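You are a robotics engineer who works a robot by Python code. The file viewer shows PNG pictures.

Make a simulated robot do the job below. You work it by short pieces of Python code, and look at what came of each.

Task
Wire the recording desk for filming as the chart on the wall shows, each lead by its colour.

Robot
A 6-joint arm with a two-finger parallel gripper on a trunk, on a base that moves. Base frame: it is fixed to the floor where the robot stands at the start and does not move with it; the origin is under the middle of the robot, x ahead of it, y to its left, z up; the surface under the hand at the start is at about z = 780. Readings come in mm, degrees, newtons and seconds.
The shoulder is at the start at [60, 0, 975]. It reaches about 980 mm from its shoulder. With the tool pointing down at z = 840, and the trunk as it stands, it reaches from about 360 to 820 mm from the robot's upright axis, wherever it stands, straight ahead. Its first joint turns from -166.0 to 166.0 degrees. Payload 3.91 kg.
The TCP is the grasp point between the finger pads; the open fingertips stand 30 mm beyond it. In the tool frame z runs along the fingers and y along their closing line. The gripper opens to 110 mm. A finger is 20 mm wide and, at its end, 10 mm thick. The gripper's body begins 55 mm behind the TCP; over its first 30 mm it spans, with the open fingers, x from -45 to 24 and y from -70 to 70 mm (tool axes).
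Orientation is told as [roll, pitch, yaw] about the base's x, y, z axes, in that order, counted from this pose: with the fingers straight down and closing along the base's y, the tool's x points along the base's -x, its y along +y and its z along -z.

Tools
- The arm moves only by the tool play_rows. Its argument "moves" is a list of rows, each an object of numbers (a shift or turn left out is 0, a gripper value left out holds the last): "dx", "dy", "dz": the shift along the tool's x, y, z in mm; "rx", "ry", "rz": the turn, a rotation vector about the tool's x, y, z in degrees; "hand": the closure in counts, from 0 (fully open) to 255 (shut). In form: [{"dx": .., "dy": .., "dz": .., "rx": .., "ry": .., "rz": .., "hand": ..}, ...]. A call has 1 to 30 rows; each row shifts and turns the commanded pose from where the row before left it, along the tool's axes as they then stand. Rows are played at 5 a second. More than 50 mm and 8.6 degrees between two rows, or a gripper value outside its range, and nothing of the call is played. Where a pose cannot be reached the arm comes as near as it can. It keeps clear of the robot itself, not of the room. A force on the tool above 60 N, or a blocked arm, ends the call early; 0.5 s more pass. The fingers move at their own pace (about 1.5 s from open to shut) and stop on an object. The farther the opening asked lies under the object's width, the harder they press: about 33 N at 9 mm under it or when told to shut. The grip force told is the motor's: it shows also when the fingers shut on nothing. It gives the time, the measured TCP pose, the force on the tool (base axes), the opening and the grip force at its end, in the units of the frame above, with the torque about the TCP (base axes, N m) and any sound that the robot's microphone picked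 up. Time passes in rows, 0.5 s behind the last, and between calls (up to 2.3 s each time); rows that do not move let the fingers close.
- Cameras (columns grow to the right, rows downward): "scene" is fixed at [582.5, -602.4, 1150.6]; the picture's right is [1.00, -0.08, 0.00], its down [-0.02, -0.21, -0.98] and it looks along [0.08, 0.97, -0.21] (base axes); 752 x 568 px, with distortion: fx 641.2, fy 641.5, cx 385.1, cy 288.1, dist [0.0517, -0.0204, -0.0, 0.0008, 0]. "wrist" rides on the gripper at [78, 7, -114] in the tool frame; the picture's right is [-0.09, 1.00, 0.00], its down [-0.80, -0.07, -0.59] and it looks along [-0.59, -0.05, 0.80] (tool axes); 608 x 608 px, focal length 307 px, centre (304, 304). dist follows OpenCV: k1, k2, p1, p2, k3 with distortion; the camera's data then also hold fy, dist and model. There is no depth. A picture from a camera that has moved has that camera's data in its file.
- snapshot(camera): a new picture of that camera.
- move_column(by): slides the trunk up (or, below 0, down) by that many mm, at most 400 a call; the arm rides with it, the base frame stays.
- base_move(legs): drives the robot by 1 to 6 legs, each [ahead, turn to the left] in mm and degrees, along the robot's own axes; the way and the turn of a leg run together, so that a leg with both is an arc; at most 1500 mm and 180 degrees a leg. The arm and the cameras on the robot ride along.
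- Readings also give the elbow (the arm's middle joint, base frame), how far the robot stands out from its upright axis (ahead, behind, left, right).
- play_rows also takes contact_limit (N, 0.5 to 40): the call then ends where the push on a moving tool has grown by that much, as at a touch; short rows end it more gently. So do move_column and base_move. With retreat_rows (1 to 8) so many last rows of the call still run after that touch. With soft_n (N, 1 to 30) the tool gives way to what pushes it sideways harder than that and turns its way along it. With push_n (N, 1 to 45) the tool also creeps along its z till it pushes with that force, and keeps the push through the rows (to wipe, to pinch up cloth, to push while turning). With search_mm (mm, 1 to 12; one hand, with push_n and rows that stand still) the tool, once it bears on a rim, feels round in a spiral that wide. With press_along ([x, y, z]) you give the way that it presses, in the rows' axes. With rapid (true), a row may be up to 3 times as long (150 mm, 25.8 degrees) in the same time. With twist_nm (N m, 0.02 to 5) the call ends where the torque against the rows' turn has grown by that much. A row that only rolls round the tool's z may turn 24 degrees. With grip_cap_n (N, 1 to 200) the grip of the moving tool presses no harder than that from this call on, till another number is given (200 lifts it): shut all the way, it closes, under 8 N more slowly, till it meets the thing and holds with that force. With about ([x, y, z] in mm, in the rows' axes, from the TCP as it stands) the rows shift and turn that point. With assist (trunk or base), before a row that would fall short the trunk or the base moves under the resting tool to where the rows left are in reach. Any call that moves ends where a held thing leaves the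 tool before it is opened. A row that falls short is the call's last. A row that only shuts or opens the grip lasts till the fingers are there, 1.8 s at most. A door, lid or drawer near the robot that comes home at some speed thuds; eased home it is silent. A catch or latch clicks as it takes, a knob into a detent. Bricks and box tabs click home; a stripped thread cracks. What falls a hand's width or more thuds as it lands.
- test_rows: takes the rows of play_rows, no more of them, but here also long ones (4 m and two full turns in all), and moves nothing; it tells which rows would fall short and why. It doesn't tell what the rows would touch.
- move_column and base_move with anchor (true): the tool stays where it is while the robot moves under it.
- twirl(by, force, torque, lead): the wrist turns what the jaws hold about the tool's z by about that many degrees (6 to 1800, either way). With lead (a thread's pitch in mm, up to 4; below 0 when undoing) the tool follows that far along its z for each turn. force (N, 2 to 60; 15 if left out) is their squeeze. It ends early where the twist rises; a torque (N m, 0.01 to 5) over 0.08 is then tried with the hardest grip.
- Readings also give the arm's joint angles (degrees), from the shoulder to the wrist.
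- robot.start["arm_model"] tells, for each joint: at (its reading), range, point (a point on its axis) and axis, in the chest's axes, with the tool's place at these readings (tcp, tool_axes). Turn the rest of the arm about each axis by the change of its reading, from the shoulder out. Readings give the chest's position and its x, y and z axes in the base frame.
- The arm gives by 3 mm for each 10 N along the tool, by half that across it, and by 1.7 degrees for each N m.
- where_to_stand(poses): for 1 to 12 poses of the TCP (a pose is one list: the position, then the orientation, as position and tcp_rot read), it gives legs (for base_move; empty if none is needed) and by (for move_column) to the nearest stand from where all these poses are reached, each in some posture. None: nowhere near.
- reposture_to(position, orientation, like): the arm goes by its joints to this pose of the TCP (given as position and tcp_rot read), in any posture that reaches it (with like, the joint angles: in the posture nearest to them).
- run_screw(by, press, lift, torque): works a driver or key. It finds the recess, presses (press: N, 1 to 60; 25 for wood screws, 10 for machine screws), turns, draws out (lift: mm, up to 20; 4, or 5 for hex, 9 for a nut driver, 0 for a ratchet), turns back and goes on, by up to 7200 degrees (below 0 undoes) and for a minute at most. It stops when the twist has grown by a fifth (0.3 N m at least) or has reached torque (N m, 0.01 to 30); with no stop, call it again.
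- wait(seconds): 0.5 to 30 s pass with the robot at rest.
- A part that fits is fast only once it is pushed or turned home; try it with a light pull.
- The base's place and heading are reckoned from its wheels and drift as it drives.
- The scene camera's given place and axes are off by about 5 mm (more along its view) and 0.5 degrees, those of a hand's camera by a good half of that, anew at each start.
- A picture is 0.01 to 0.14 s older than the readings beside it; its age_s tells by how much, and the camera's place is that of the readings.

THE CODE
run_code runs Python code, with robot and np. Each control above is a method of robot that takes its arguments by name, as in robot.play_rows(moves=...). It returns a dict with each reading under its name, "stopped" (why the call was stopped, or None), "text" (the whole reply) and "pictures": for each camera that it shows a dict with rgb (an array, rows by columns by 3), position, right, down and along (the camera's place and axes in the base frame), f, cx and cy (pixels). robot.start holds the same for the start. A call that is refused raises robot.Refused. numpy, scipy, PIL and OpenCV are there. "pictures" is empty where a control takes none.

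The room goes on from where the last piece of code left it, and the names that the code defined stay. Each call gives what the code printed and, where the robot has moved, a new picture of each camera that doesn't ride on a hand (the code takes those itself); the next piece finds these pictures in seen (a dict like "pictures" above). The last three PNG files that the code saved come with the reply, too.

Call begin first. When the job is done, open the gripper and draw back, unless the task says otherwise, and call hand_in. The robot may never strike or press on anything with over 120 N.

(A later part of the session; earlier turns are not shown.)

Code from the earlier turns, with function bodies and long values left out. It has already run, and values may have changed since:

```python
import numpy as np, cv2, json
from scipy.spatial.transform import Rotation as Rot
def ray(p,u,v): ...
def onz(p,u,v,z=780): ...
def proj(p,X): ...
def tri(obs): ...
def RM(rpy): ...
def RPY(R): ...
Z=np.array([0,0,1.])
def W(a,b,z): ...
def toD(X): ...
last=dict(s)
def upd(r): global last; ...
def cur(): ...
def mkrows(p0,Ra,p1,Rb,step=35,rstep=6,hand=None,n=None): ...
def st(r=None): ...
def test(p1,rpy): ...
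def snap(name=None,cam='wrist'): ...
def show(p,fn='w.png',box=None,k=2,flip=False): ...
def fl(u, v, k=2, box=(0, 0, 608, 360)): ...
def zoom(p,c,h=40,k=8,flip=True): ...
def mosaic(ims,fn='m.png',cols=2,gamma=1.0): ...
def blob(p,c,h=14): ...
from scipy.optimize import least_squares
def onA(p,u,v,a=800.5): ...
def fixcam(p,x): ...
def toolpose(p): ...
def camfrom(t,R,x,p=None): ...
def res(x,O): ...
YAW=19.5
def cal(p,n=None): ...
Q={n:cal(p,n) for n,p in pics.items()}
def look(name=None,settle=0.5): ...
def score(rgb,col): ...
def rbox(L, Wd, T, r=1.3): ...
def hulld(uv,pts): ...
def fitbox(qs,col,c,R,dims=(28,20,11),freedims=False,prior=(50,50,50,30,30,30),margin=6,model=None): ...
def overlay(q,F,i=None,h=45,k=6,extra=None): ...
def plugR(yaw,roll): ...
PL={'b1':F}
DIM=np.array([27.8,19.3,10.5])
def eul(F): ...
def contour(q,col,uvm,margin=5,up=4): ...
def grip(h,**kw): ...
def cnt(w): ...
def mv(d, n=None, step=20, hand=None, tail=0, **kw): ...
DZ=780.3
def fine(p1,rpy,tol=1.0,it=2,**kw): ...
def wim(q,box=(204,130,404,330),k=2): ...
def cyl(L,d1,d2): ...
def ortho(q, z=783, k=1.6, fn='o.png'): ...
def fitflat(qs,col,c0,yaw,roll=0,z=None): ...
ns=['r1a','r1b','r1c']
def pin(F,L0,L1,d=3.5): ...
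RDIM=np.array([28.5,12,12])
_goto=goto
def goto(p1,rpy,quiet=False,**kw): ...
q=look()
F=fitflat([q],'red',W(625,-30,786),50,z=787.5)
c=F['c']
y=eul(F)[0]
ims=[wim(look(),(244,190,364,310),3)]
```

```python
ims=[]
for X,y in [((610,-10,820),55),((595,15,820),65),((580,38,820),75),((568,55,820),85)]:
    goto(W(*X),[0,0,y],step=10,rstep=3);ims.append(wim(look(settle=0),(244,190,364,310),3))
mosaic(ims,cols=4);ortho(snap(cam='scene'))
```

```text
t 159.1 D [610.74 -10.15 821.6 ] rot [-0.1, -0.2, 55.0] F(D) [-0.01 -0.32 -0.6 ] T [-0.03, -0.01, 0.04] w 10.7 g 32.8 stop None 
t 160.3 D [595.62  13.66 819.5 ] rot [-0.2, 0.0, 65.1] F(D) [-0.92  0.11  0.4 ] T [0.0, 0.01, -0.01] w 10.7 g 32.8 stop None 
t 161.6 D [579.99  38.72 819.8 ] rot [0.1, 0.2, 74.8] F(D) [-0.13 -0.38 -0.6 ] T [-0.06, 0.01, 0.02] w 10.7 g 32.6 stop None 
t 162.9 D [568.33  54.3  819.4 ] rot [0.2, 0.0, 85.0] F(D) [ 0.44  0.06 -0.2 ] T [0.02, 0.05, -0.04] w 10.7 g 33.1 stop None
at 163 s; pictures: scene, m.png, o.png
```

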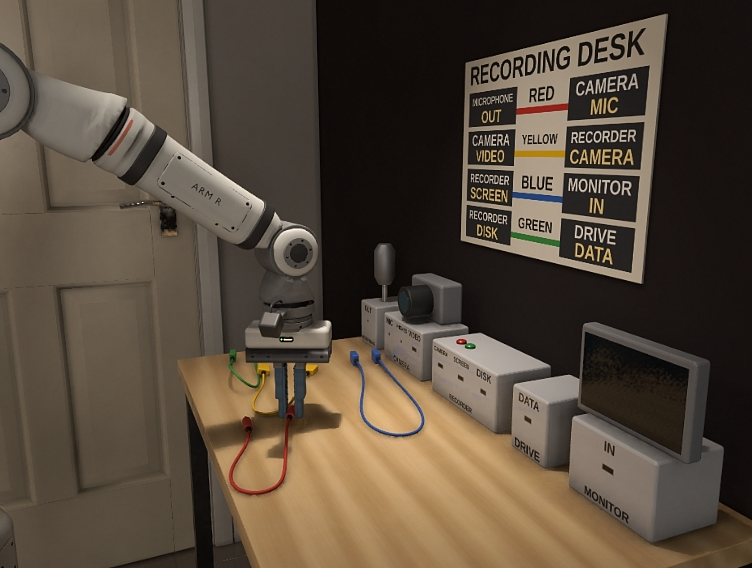

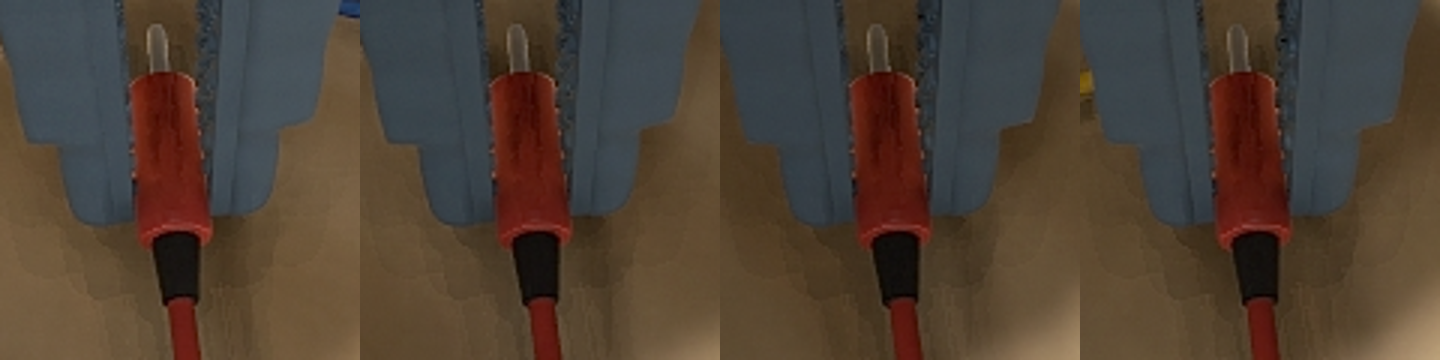

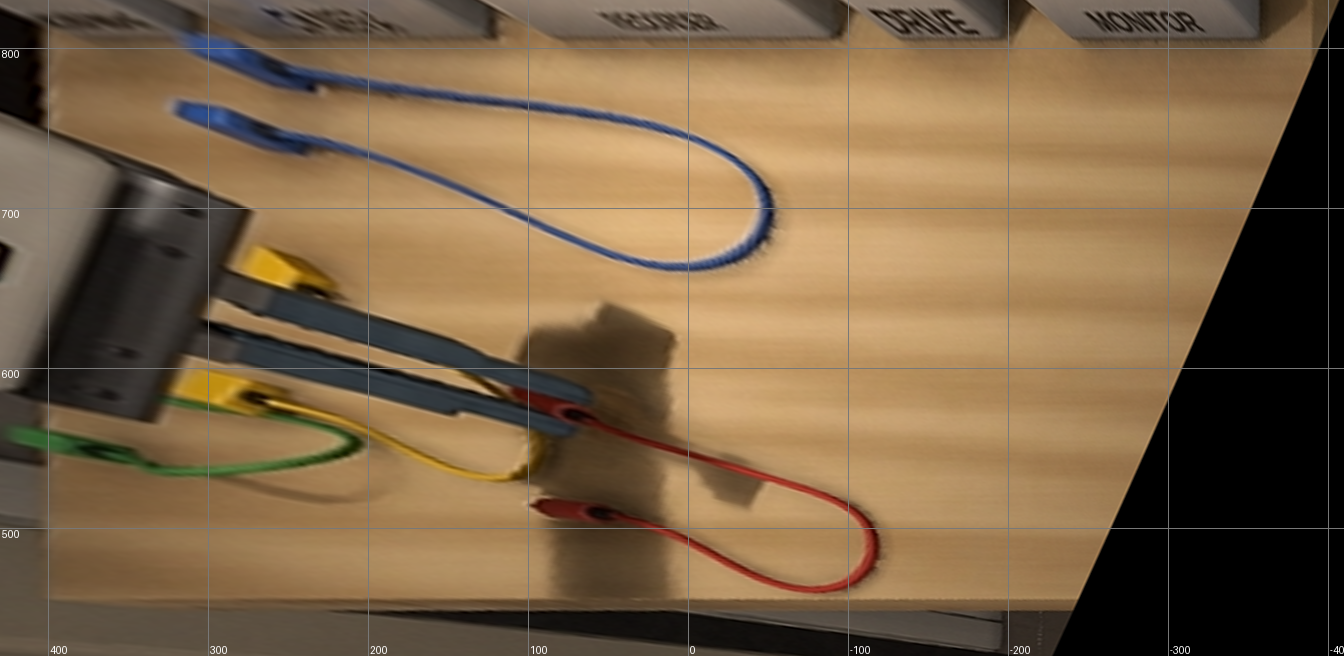

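```python
goto(W(558,50,815),[0,0,90],step=10,rstep=3)
mv([0,0,-5],n=6,contact_limit=2.5);st();mv([0,0,0.7])
grip(cnt(30));mv([0,0,45])
goto(W(690,-45,850),[0,0,YAW],quiet=True);q=look('bap')
show(q,box=(0,0,608,340),k=1.5,flip=True);ortho(q,782.3,k=1.6)
```

```text
t 163.8 D [557.05  51.83 815.3 ] rot [-0.3, -0.1, 90.0] F(D) [-0.28  0.1  -0.1 ] T [0.02, -0.02, 0.02] w 10.7 g 33.3 stop None 
t 165.4 D [559.11  50.14 810.4 ] rot [-0.3, -0.1, 89.9] F(D) [ 0.65 -0.87  0.1 ] T [-0.02, 0.01, 0.01] w 10.7 g 33.0 stop None
at 171 s; pictures: scene, w.png, o.png
```

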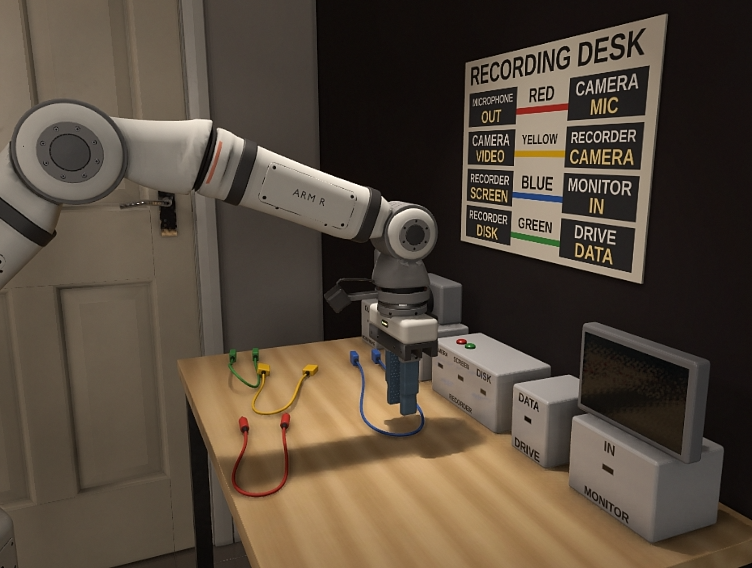

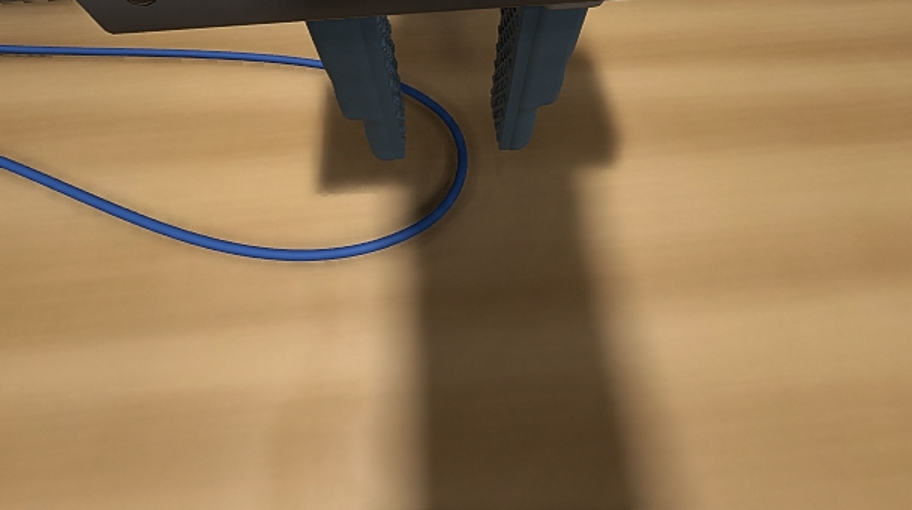

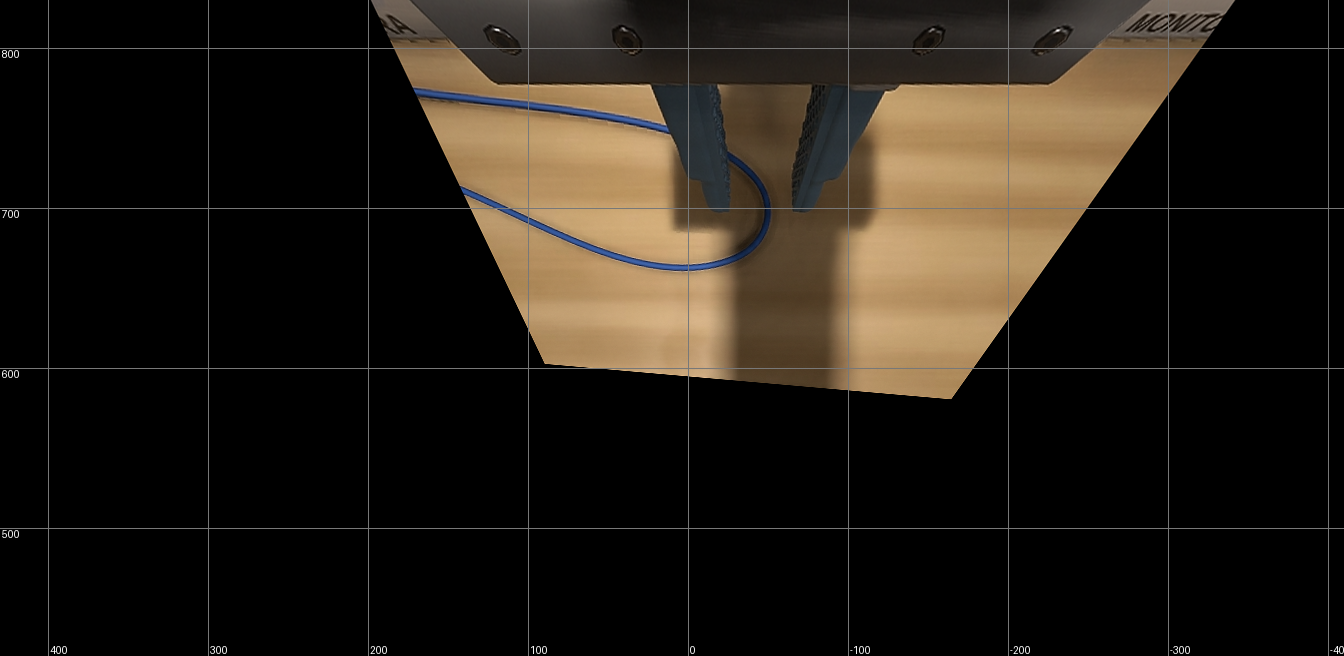

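```python
fine(W(698,-48,DZ+34),[0,0,YAW])
mv([0,0,-6],n=8,contact_limit=3);st();mv([0,0,0.5])
grip(255);st();mv([0,0,4]);q=look()
goto(W(640,-130,815),[0,0,YAW-12],step=10)
goto(W(555,-230,815),[0,0,YAW-25],step=10)
mosaic([wim(q),wim(look())]);ortho(snap(cam='scene'))
```

```text
t 173.0 D [698.69 -48.19 815.5 ] rot [0.0, 0.0, 19.6] F(D) [ 0.09 -0.03  0.8 ] T [-0.03, -0.01, 0.06] w 29.6 g 0.1 stop None 
t 175.3 D [698.04 -47.64 809.5 ] rot [0.1, 0.0, 19.6] F(D) [ 0.22 -0.29  1.7 ] T [-0.01, 0.03, -0.03] w 29.6 g 0.1 stop stopped in row 8: the force on the tool changed by as much as was asked; the commanded pose now lies on the row's line, as far along as the tool got 
t 176.8 D [698.12 -47.99 810.3 ] rot [0.0, 0.0, 19.6] F(D) [ 0.5  -0.39  0.  ] T [-0.03, 0.0, 0.0] w 2.7 g 33.1 stop None 
t 180.2 D [ 640.22 -129.12  815.6 ] rot [-0.1, -0.2, 7.5] F(D) [ 0.39 -0.99  0.4 ] T [-0.03, 0.01, 0.0] w 2.7 g 33.0 stop None 
t 183.5 D [ 554.59 -228.64  815.6 ] rot [0.3, 0.2, -5.4] F(D) [-1.04  0.37 -1.2 ] T [-0.02, 0.01, 0.06] w 2.7 g 33.1 stop None
at 184 s; pictures: scene, m.png, o.png
```

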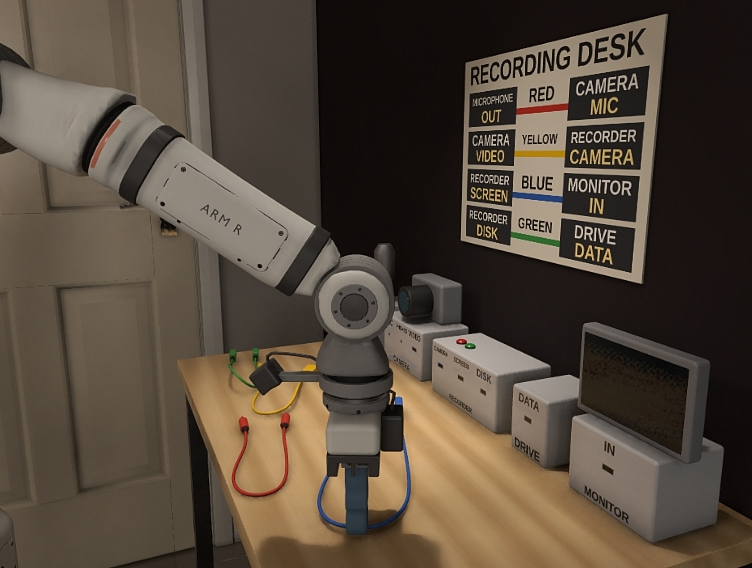

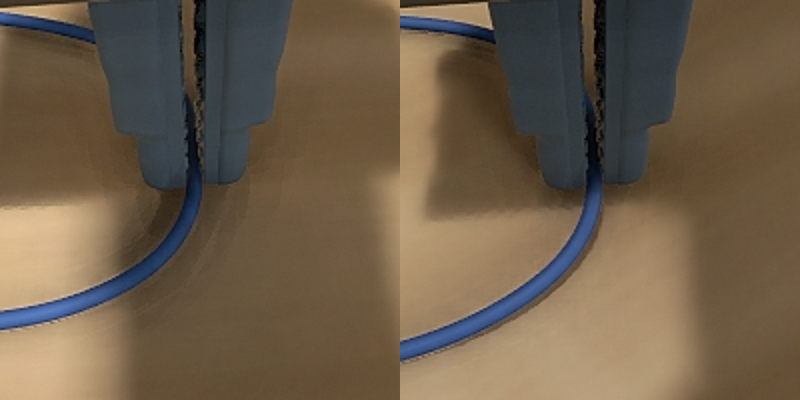

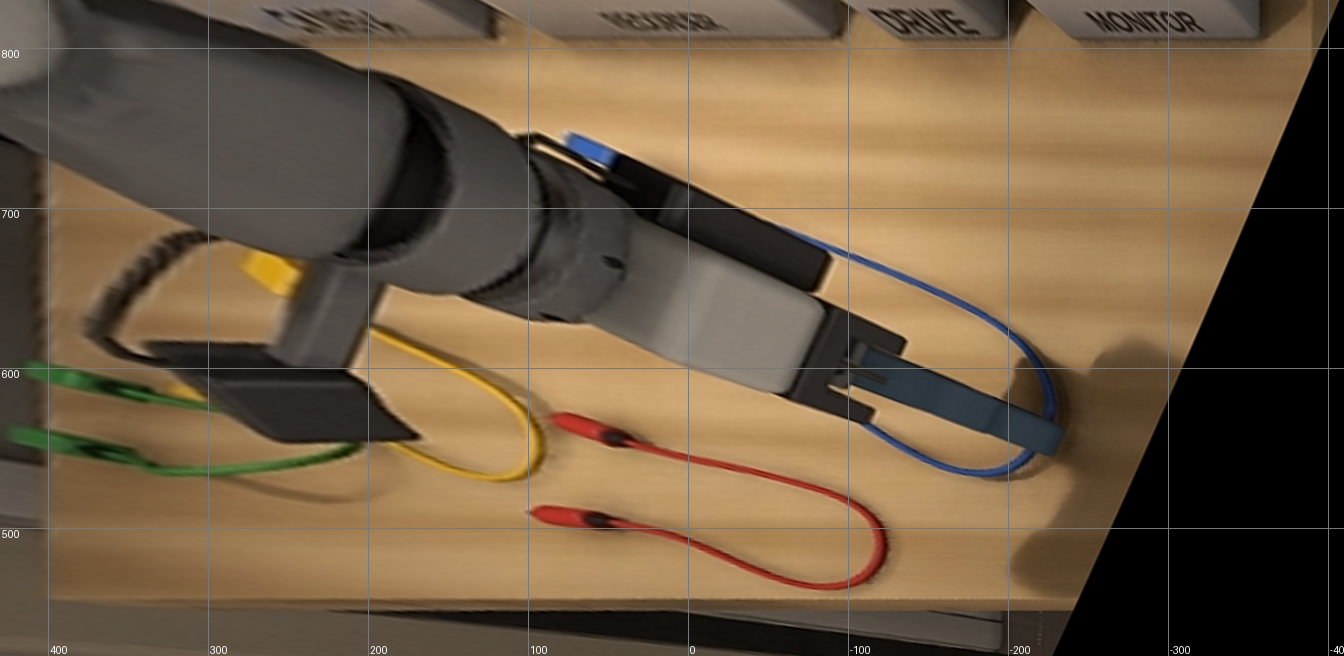

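```python
mv([0,0,-3.5]);grip(cnt(22));mv([0,0,60])
goto(W(680,40,870),[0,0,60],quiet=True,hand=0);q1=look('bl1')
goto(W(690,50,852),[0,0,82],quiet=True);q=look('bl2')
mosaic([wim(q1,(0,0,608,340),1.5),wim(q,(0,0,608,340),1.5)],cols=1);ortho(q,790)
```

```text
at 191 s; pictures: scene, m.png, o.png
```

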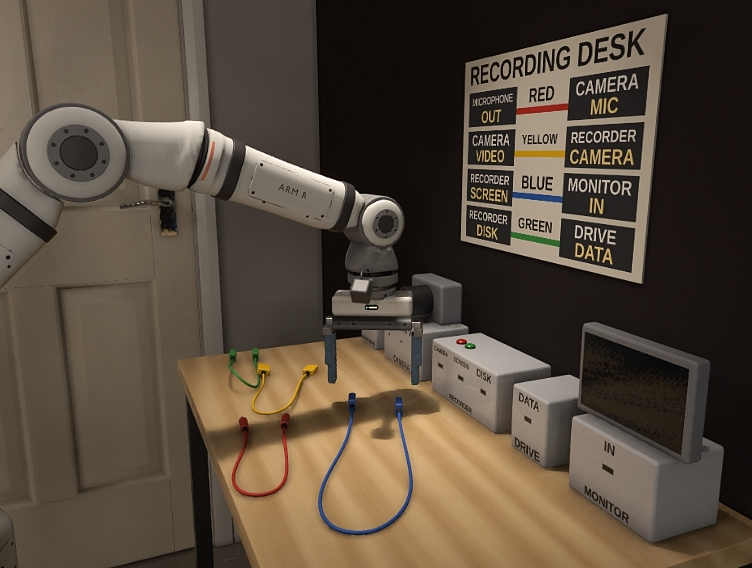

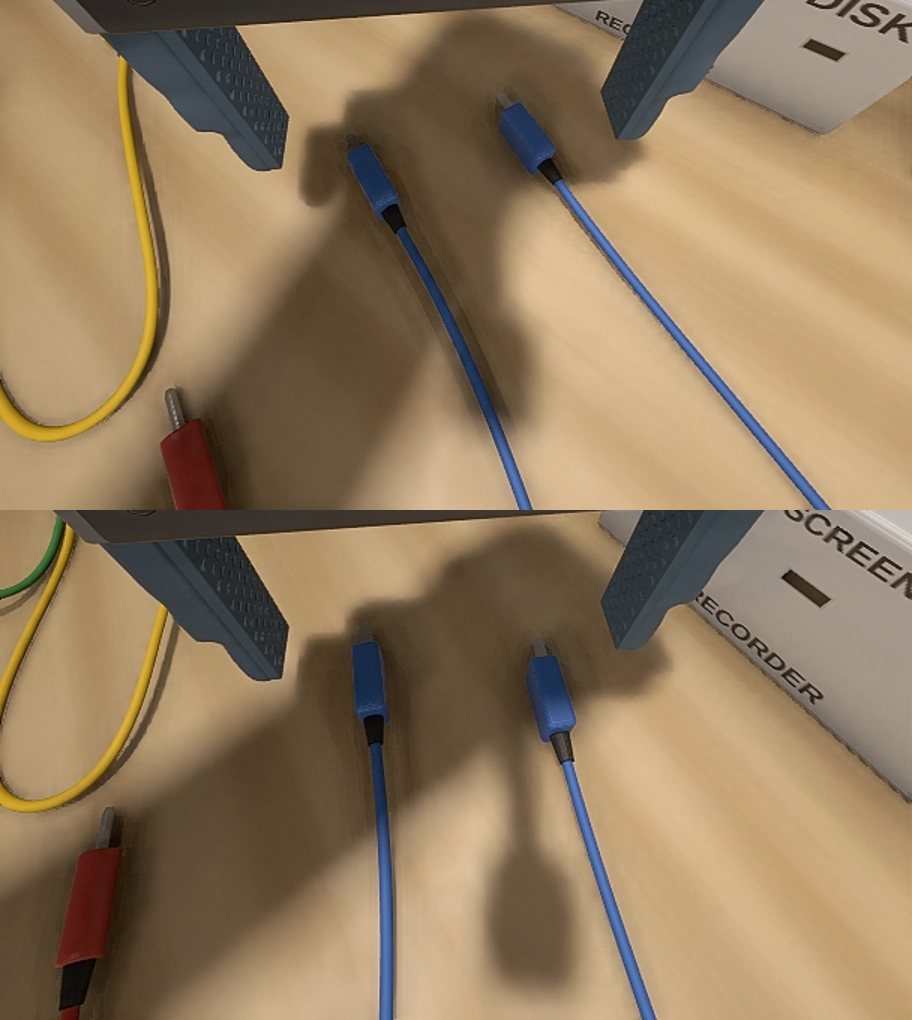

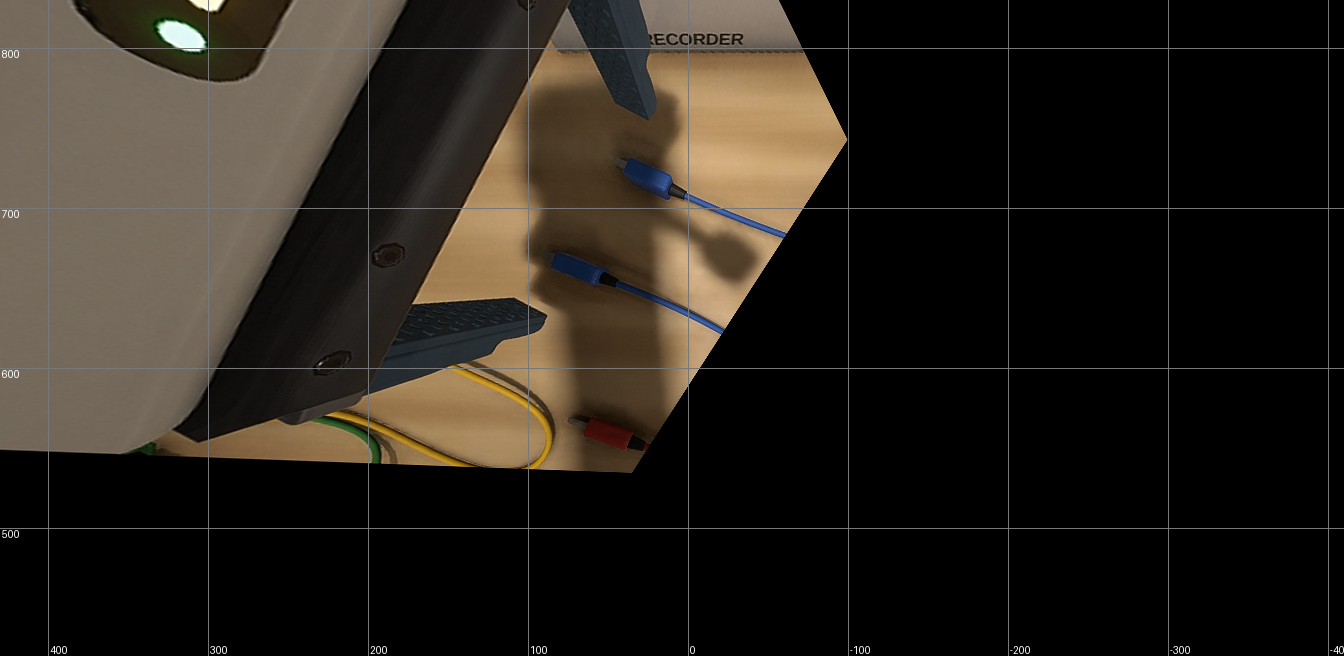

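```python
for n,ab in (('b1',(663,70)),('b2',(719,25))):
    PL[n]=fitflat([Q['bl1'],Q['bl2']],'blue',W(*ab,790),85,90);print(n,toD(PL[n]['c']),eul(PL[n]),PL[n]['err'])
def tip(F,side,h=16,dist=34,steps=4):
    # side +1: push toward the plug's left
    c=F['c'];y=eul(F)[0];l=side*np.array([-np.sin(np.radians(y)),np.cos(np.radians(y)),0])
    p=c-l*(5.3+10+4)
    grip(255)
    goto([p[0],p[1],DZ+30+40],[0,0,y],quiet=True)
    fine([p[0],p[1],DZ+30+h],[0,0,y],tol=0.8)
    ims=[wim(look(settle=0),k=1.5)]
    for i in range(steps):
        mv(l*dist/steps,step=3);ims.append(wim(look(settle=0),k=1.5))
    mv([0,0,25]);ims.append(wim(look(),k=1.5))
    return ims
ims=tip(PL['b1'],+1);mosaic(ims,cols=3)
```

```text
b1 [662.    65.85 793.65] [87.21 -9.78 90.81] 0.3088235325288622
b2 [717.97  23.99 790.75] [85.05  0.36 90.69] 0.22434968695051793
t 195.0 D [679.45  58.66 826.1 ] rot [-0.1, -0.4, 87.2] F(D) [ 0.26  0.12 -0.7 ] T [-0.01, -0.01, 0.0] w 0.0 g 25.8 stop None
at 200 s; pictures: scene, m.png
```

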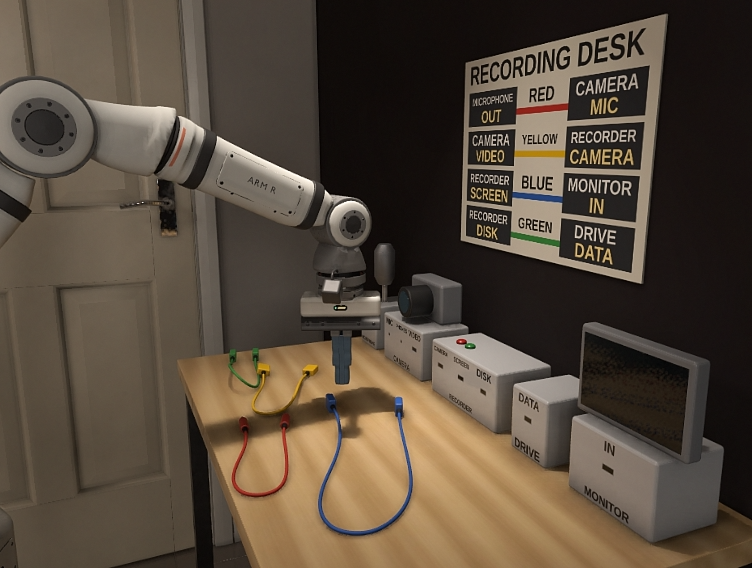

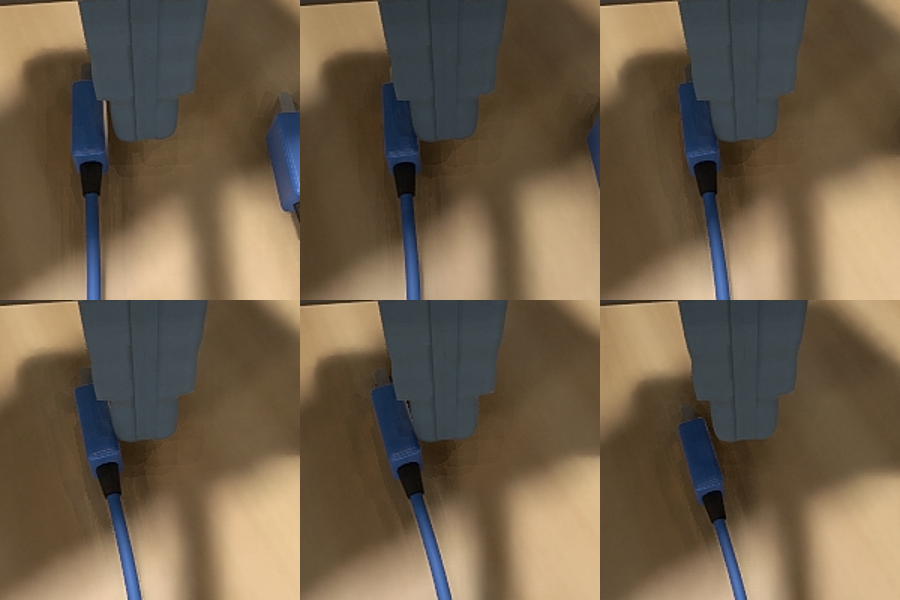

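```python
def path(poses,hands=None,**kw):
    p0,Ra=toolpose(snap());rows=[]
    for i,(p1,Rb) in enumerate(poses):
        rr=mkrows(p0,Ra,np.array(p1,float),Rb,35,7,hand=None if hands is None else hands[i]);rows+=rr;p0,Ra=np.array(p1,float),Rb
    for i in range(0,len(rows),30):
        r=upd(robot.play_rows(moves=rows[i:i+30],**kw))
        if r['stopped']: break
    st();return r
def rotabout(t,R,piv,ax,deg):
    M=Rot.from_rotvec(np.radians(deg)*np.array(ax)).as_matrix()
    return piv+M@(t-piv),M@R
grip(cnt(40))
goto(W(640,80,850),[0,0,90],quiet=True);q=look()
F=fitflat([q],'blue',W(632,78,790),97,90);PL['b1']=F;print(toD(F['c']),eul(F),F['err'])
c=F['c'];y=eul(F)[0]
ax=np.array([np.cos(np.radians(y)),np.sin(np.radians(y)),0]);l=np.cross(Z,ax)
t=np.array([c[0],c[1],DZ+30+12.5]);R=RM([0,0,y]);piv=np.array([c[0],c[1],DZ])+l*5.3
t1,R1=rotabout(t,R,piv,ax,-48);print(test(t1,RPY(R1)))
mosaic([overlay(q,F,0)])
```

```text
[633.86  77.52 789.99] [101.5   -7.66  90.92] 0.16198733039362878
every row is in reach
at 202 s; pictures: scene, m.png
```

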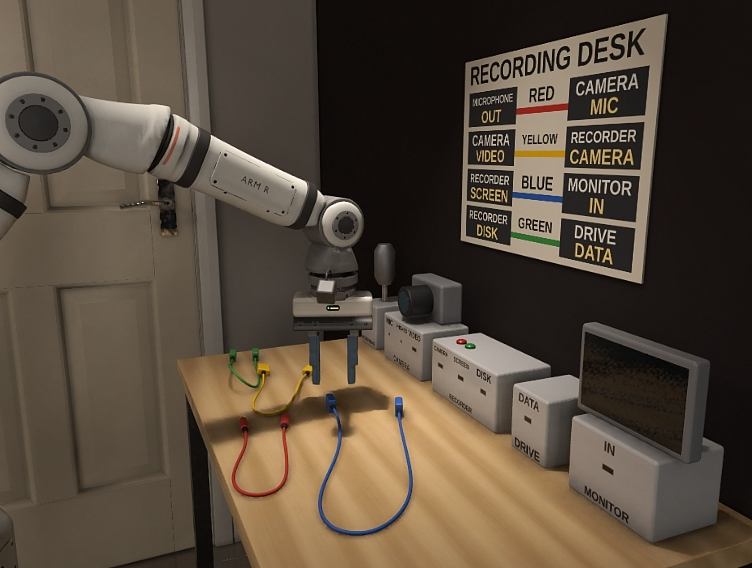

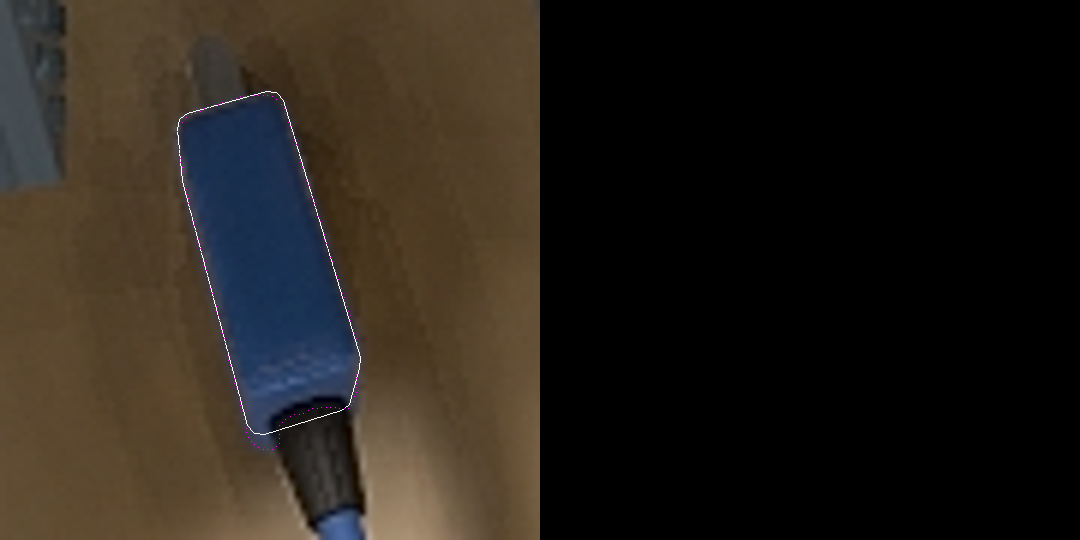

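```python
def fitflat(qs,col,c0,yaw,roll=0,z=None,margin=8):
    red=col=='red';model=cyl if red else rbox;dims=RDIM if red else DIM
    c0=np.array(c0,float);c0[2]=z or (DZ+6.8 if red else (DZ+5.9 if roll==0 else DZ+10.4))
    M=model(*dims);x=np.array([0,0,yaw],float)
    def pts(x):
        R=plugR(x[2],roll);c=c0+[x[0],x[1],0];return M@R.T+c,R,c
    for it in range(2):
        cs=[contour(q,col,proj(q,pts(x)[0]),margin) for q in qs]
        f=least_squares(lambda x:np.concatenate([hulld(proj(q,pts(x)[0]),cc)/0.7 for q,cc in zip(qs,cs)]),x,loss='cauchy' if it else 'soft_l1');x=f.x
    P,R,c=pts(x)
    return dict(c=c,R=R,dims=dims,P=P,cs=cs,err=np.median(abs(f.fun))*0.7)
def rollover(F,side,ang=46,lift=2.0):
    c=F['c'];y=eul(F)[0]
    ax=np.array([np.cos(np.radians(y)),np.sin(np.radians(y)),0]);l=side*np.cross(Z,ax)
    t=np.array([c[0],c[1],DZ+30+12.5]);R=RM([0,0,y]);piv=np.array([c[0],c[1],DZ])+l*5.3
    goto(t+[0,0,22],R,quiet=True,hand=cnt(28));fine(t,R,tol=0.8)
    grip(255,grip_cap_n=15);st();ims=[wim(look(settle=0),k=1.5)]
    ps=[rotabout(t+[0,0,lift],R,piv+[0,0,lift],ax,-side*a) for a in np.linspace(0,ang,11)]
    path(ps);ims.append(wim(look(),k=1.5))
    return ims,l
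F=fitflat([q],'blue',F['c'],101,90);print(toD(F['c']),eul(F),F['err'])
ims,l=rollover(F,+1);mosaic(ims,cols=3)
```

```text
[633.68  76.78 790.7 ] [101.08   0.    90.  ] 0.23757649830511696
t 205.1 D [632.14  77.53 823.4 ] rot [-0.2, -0.4, 101.0] F(D) [-0.28  0.42 -0.4 ] T [-0.04, -0.03, -0.01] w 28.2 g 0.0 stop None 
t 206.5 D [633.74  78.45 822.6 ] rot [-0.2, -0.4, 101.0] F(D) [0.29 0.53 0.8 ] T [0.03, 0.02, 0.01] w 10.3 g 16.8 stop None 
t 209.2 D [600.07  80.72 816.  ] rot [-46.0, 0.0, 100.9] F(D) [-0.03  0.22 -0.4 ] T [0.01, -0.02, 0.05] w 10.2 g 17.6 stop None
at 210 s; pictures: scene, m.png
```

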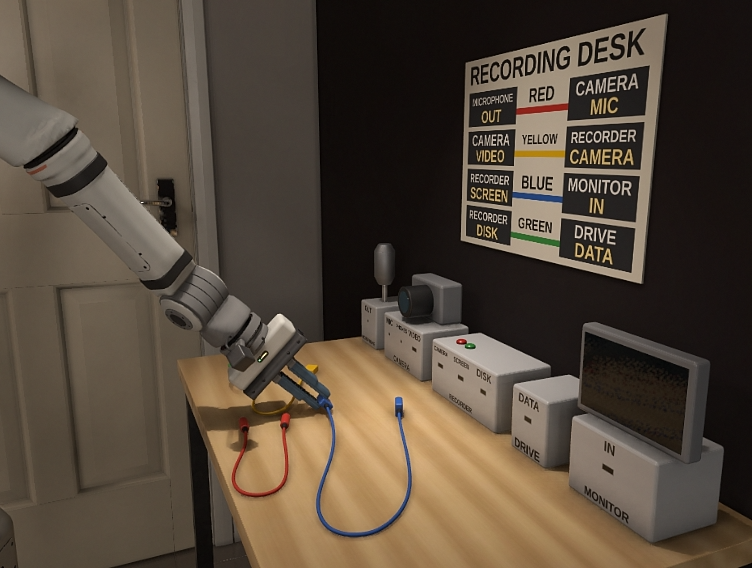

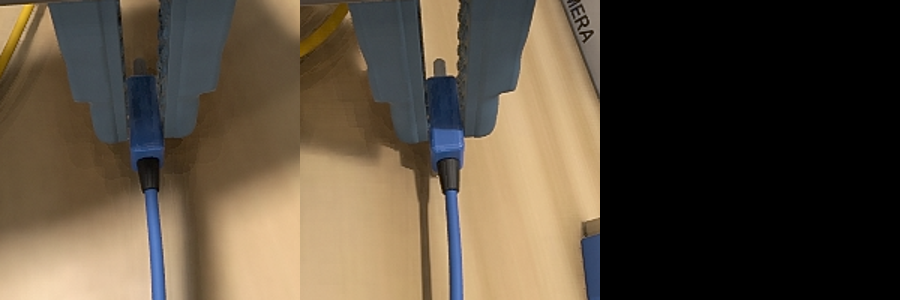

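```python
def letfall(l):
    ims=[]
    grip(cnt(14.5));ims.append(wim(look(settle=0),k=1.5))
    mv(l*7,step=3);ims.append(wim(look(settle=0),k=1.5))
    mv(l*10+[0,0,3],step=4);ims.append(wim(look(settle=0),k=1.5))
    mv(l*5+[0,0,30]);ims.append(wim(look(),k=1.5));st()
    return ims
mosaic(letfall(l),cols=4)
```

```text
t 213.7 D [578.19  86.35 847.9 ] rot [-46.2, 0.0, 100.9] F(D) [ 0.44 -0.26  0.1 ] T [0.0, 0.0, 0.01] w 14.1 g 0.0 stop None
at 214 s; pictures: scene, m.png
```

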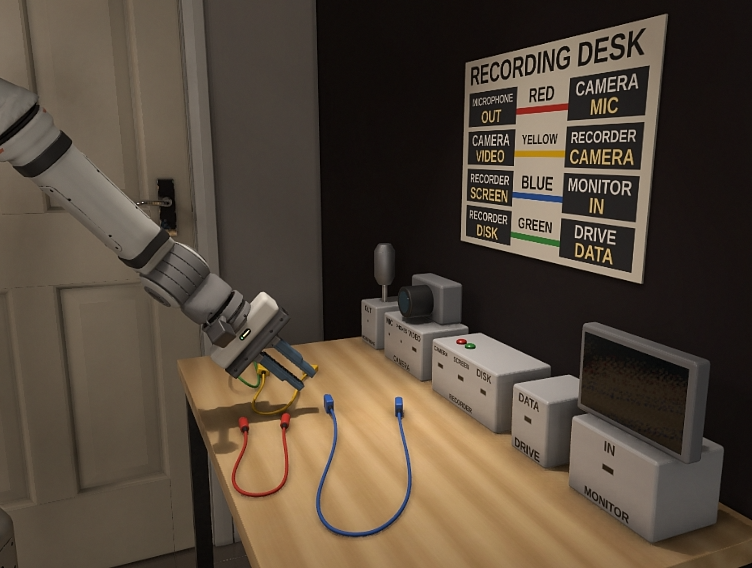

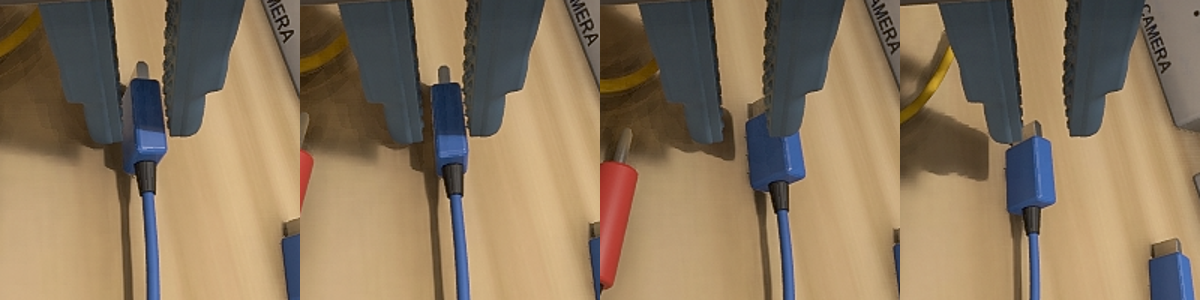

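```python
goto(W(630,78,850),[0,0,100],quiet=True,hand=cnt(40));q=look()
F=fitflat([q],'blue',W(628,78,790),100,90);print(toD(F['c']),eul(F),F['err'])
def arcroll(F,side,s=15.0,w=40,hend=11.3):
    c=F['c'];y=eul(F)[0]
    ax=np.array([np.cos(np.radians(y)),np.sin(np.radians(y)),0]);l=side*np.cross(Z,ax)
    R=RM([0,0,y]);piv=np.array([c[0],c[1],DZ])+l*5.3
    tcp=lambda e,h:piv+l*(e+w/2)+Z*(h+30)
    goto(tcp(-14,36),R,quiet=True,hand=cnt(w));fine(tcp(-14,s-2.5),R,tol=0.7)
    ims=[wim(look(settle=0),k=1.5)]
    E=lambda f:(-10.5*np.cos(f)+s*np.sin(f),10.5*np.sin(f)+s*np.cos(f))
    pts=[(-14,s-2.5),(-12.2,s-1.3)]+[E(np.radians(a)) for a in np.arange(0,88,6)]
    pts[-1]=(pts[-1][0],hend)
    rows=[]
    for (e0,h0),(e1,h1) in zip(pts[:-1],pts[1:]):
        d=R.T@(l*(e1-e0)+Z*(h1-h0));rows.append(dict(dx=float(d[0]),dy=float(d[1]),dz=float(d[2])))
    for part in (rows[:6],rows[6:11],rows[11:]):
        upd(robot.play_rows(moves=part));ims.append(wim(look(settle=0),k=1.5))
    st();upd(robot.wait(seconds=1.5))
    mv([0,0,4],step=1);ims.append(wim(look(settle=0),k=1.5))
    mv([0,0,25]);ims.append(wim(look(),k=1.5))
    return ims
mosaic(arcroll(F,+1),cols=3)
```

```text
[628.86  75.75 790.7 ] [99.77 -0.   90.  ] 0.237913122668715
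t 218.7 D [617.65  79.16 821.5 ] rot [0.3, 0.4, 99.7] F(D) [-0.09  0.35  0.2 ] T [-0.03, -0.04, 0.0] w 40.1 g 0.1 stop None 
t 223.0 D [590.16  83.91 821.2 ] rot [0.2, 0.4, 99.7] F(D) [-0.28  0.42 -0.5 ] T [0.0, -0.01, 0.03] w 40.1 g 0.1 stop None
at 227 s; pictures: scene, m.png
```

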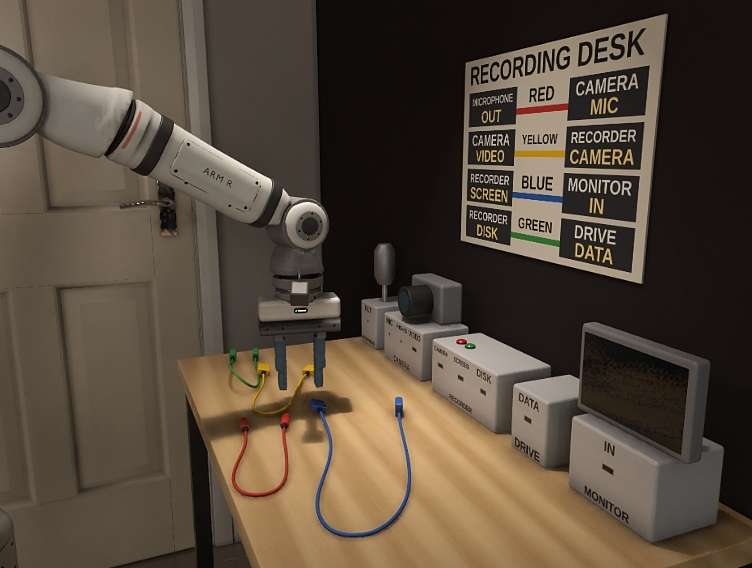

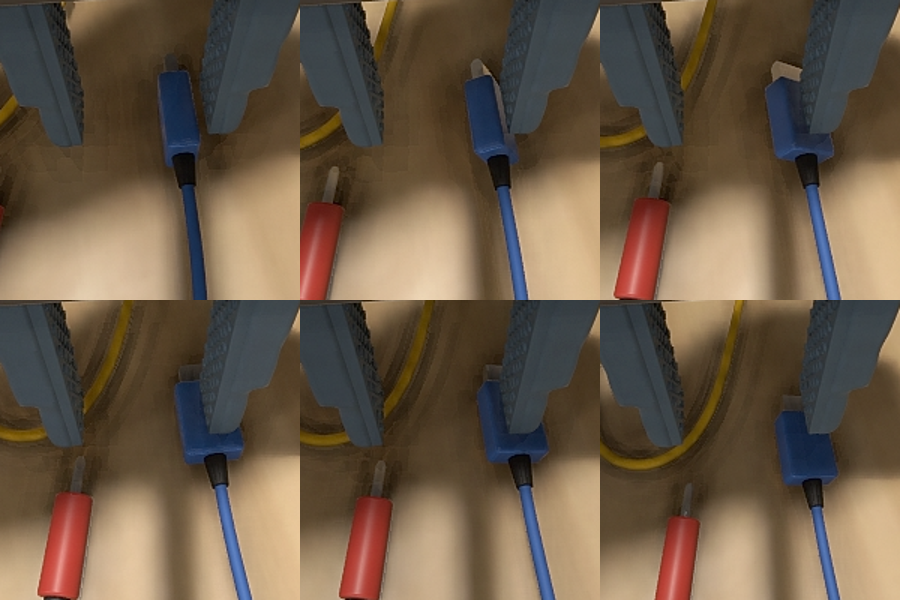

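```python
goto(W(715,25,850),[0,0,85],quiet=True,hand=cnt(32));q=look()
F=fitflat([q],'blue',PL['b2']['c'],85,90);print(toD(F['c']),eul(F),F['err'])
c=F['c'];y=eul(F)[0]
fine([c[0],c[1],DZ+30+6],[0,0,y])
grip(255,grip_cap_n=200);st();mv([0,0,8])
goto(W(725,-70,825),[0,0,55],step=12,rstep=4)
goto(W(725,-170,825),[0,0,30],step=12,rstep=4)
goto(W(715,-270,825),[0,0,YAW],step=12,rstep=4)
ortho(snap(cam='scene'))
```

```text
[718.61  23.61 790.7 ] [85.37  0.   90.  ] 0.30577073160043255
t 229.8 D [717.91  22.87 816.  ] rot [0.1, 0.1, 85.4] F(D) [0.19 0.25 0.7 ] T [0.04, -0.01, -0.01] w 32.0 g 0.0 stop None 
t 230.5 D [718.59  25.07 816.1 ] rot [-0.4, 0.1, 85.4] F(D) [-0.42 -0.28 -0.2 ] T [0.01, 0.02, -0.01] w 10.4 g 32.9 stop None 
t 233.0 D [724.91 -68.51 824.4 ] rot [0.1, -0.1, 55.3] F(D) [ 0.62  0.84 -0.5 ] T [0.0, 0.01, -0.02] w 10.3 g 33.0 stop None 
t 235.2 D [ 724.26 -171.61  827.1 ] rot [0.0, 0.2, 30.1] F(D) [-0.88  0.52  0.7 ] T [-0.01, -0.01, -0.01] w 10.3 g 33.3 stop None 
t 237.3 D [ 714.18 -269.56  825.1 ] rot [0.2, -0.1, 19.2] F(D) [ 0.56 -0.52 -0.7 ] T [-0.02, -0.02, -0.04] w 10.3 g 32.9 stop None
at 237 s; pictures: scene, o.png
```

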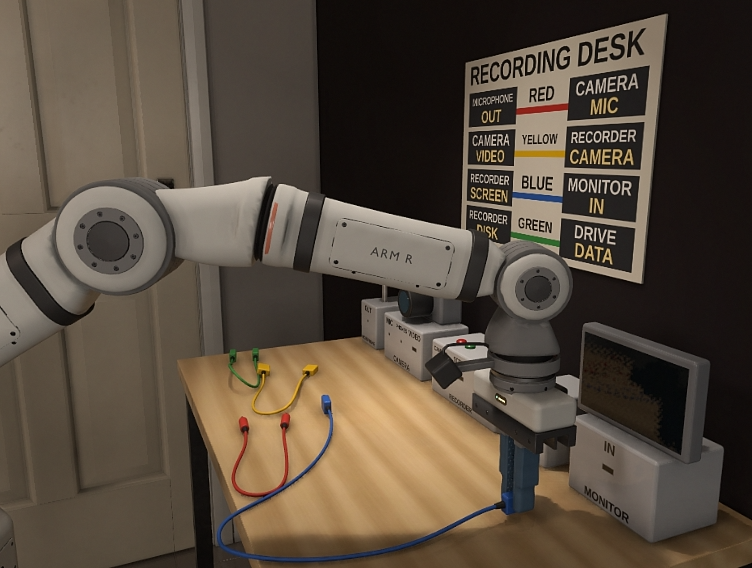

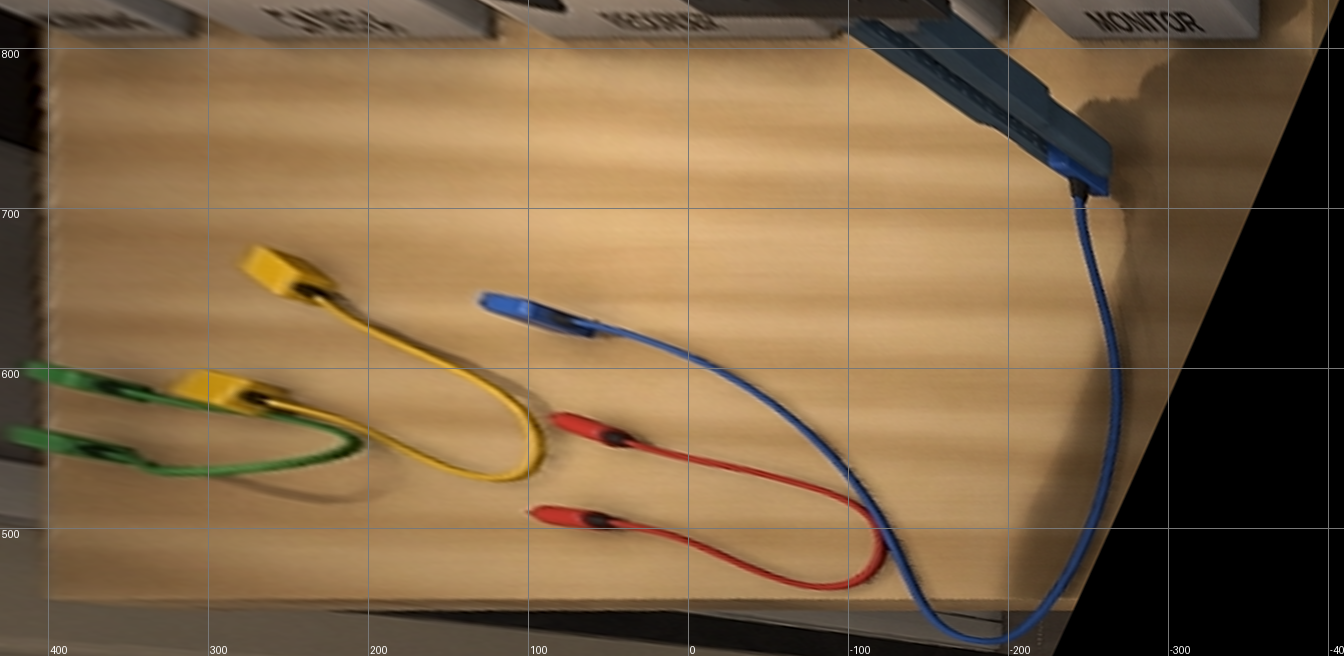

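```python
goto(W(738,-275,822),[0,0,YAW+3],step=10)
mv([0,0,-8],n=8,contact_limit=2.5);st();mv([0,0,0.5])
grip(cnt(40));mv([0,0,30]);q=look()
F=fitflat([q],'blue',W(738,-275,790),YAW,90);print(toD(F['c']),eul(F),F['err'])
if F['err']<0.6: mosaic(arcroll(F,-1),cols=3)
else: mosaic([overlay(q,F,0)])
```

```text
t 238.3 D [ 740.1  -275.45  822.5 ] rot [-0.2, 0.3, 22.4] F(D) [-0.32 -0.31 -0.6 ] T [0.01, -0.04, 0.02] w 10.3 g 32.9 stop None 
t 240.5 D [ 738.75 -276.56  815.7 ] rot [-0.2, 0.3, 22.4] F(D) [-0.34  0.23  1.4 ] T [0.01, 0.03, -0.01] w 10.3 g 33.3 stop stopped in row 8: the force on the tool changed by as much as was asked; the commanded pose now lies on the row's line, as far along as the tool got 
[ 738.21 -274.7   790.7 ] [22.3  0.  90. ] 0.48894981198606047
t 246.3 D [ 738.47 -286.65  821.9 ] rot [0.0, -0.1, 22.3] F(D) [-0.11 -0.6   0.3 ] T [-0.01, 0.03, -0.01] w 39.6 g 0.0 stop None 
t 250.6 D [ 739.32 -312.41  821.7 ] rot [0.0, -0.1, 22.3] F(D) [-0.89 -0.43  1.  ] T [0.01, 0.03, 0.03] w 39.6 g 0.1 stop None
at 255 s; pictures: scene, m.png
```

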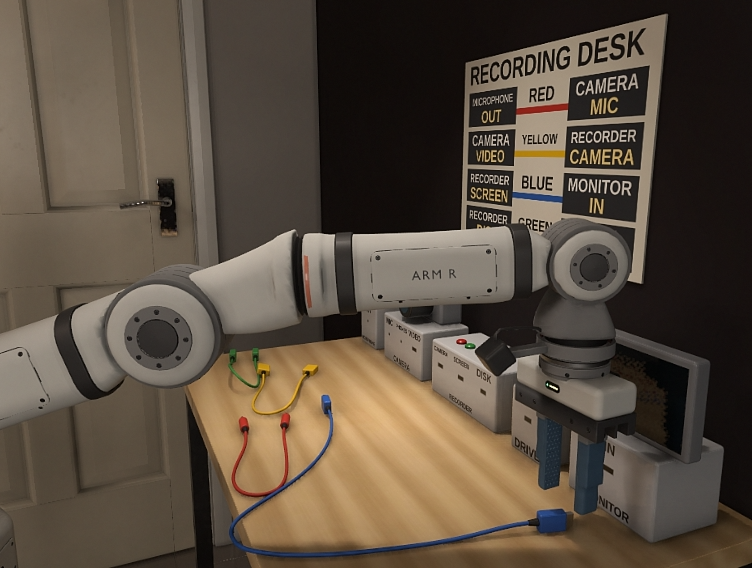

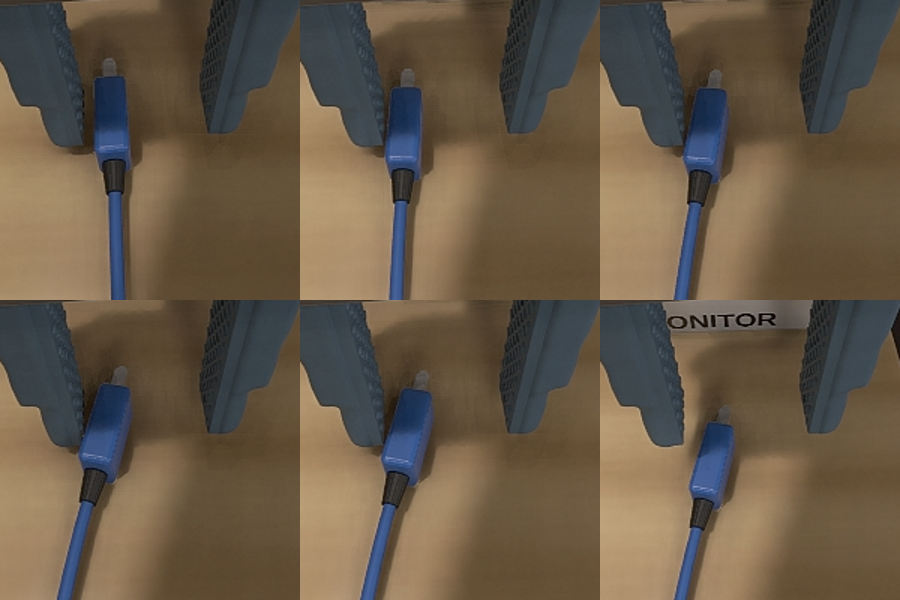

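```python
print(last['elbow'],last['joint angles'])
def arcroll(F,side,s0=13.0,s1=16.5,w=40,hend=11.3,tilt=0):
    c=F['c'];y=eul(F)[0]
    ax=np.array([np.cos(np.radians(y)),np.sin(np.radians(y)),0]);l=side*np.cross(Z,ax)
    R=RM([0,0,y]);piv=np.array([c[0],c[1],DZ])+l*5.3
    tcp=lambda e,h:piv+l*(e+w/2)+Z*(h+30)
    goto(tcp(-14,36),R,quiet=True,hand=cnt(w));fine(tcp(-14,s0-2.2),R,tol=0.7)
    ims=[wim(look(settle=0),k=1.5)]
    def E(a):
        f=np.radians(a);s=np.interp(a,[0,30,90],[s0,s1,s1-1])
        return (-10.5*np.cos(f)+s*np.sin(f),10.5*np.sin(f)+s*np.cos(f))
    pts=[(-14,s0-2.2),(-12.2,s0-1.6)]+[E(a) for a in np.arange(0,88,6)]
    pts[-1]=(pts[-1][0],hend)
    rows=[]
    for (e0,h0),(e1,h1) in zip(pts[:-1],pts[1:]):
        d=R.T@(l*(e1-e0)+Z*(h1-h0));rows.append(dict(dx=float(d[0]),dy=float(d[1]),dz=float(d[2])))
    for part in (rows[:6],rows[6:11],rows[11:]):
        upd(robot.play_rows(moves=part));ims.append(wim(look(settle=0),k=1.5))
    st();upd(robot.wait(seconds=1.5))
    mv([0,0,4],step=1);ims.append(wim(look(settle=0),k=1.5))
    mv([0,0,25]);ims.append(wim(look(),k=1.5))
    return ims
q=look()
F=fitflat([q],'blue',W(736,-300,790),YAW-12,90);print(toD(F['c']),eul(F),F['err'])
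if F['err']<0.6: mosaic(arcroll(F,+1),cols=3)
else: mosaic([overlay(q,F,0)])
```

```text
[434.4, -26.4, 997.3] [3.8, 63.9, 0.0, 23.0, 0.1, 93.1, -26.1]
[ 735.86 -301.09  790.7 ] [ 5.23  0.   90.  ] 0.31592936351052003
t 257.7 D [ 737.94 -289.96  822.1 ] rot [-0.4, 0.1, 5.7] F(D) [-0.19 -0.25  0.  ] T [-0.01, 0.01, 0.01] w 39.6 g 0.1 stop None 
t 262.3 D [ 745.01 -263.4   821.6 ] rot [-0.4, 0.1, 5.7] F(D) [-0.03  0.22  0.3 ] T [-0.01, 0.02, 0.03] w 39.6 g 0.2 stop None
at 266 s; pictures: scene, m.png
```

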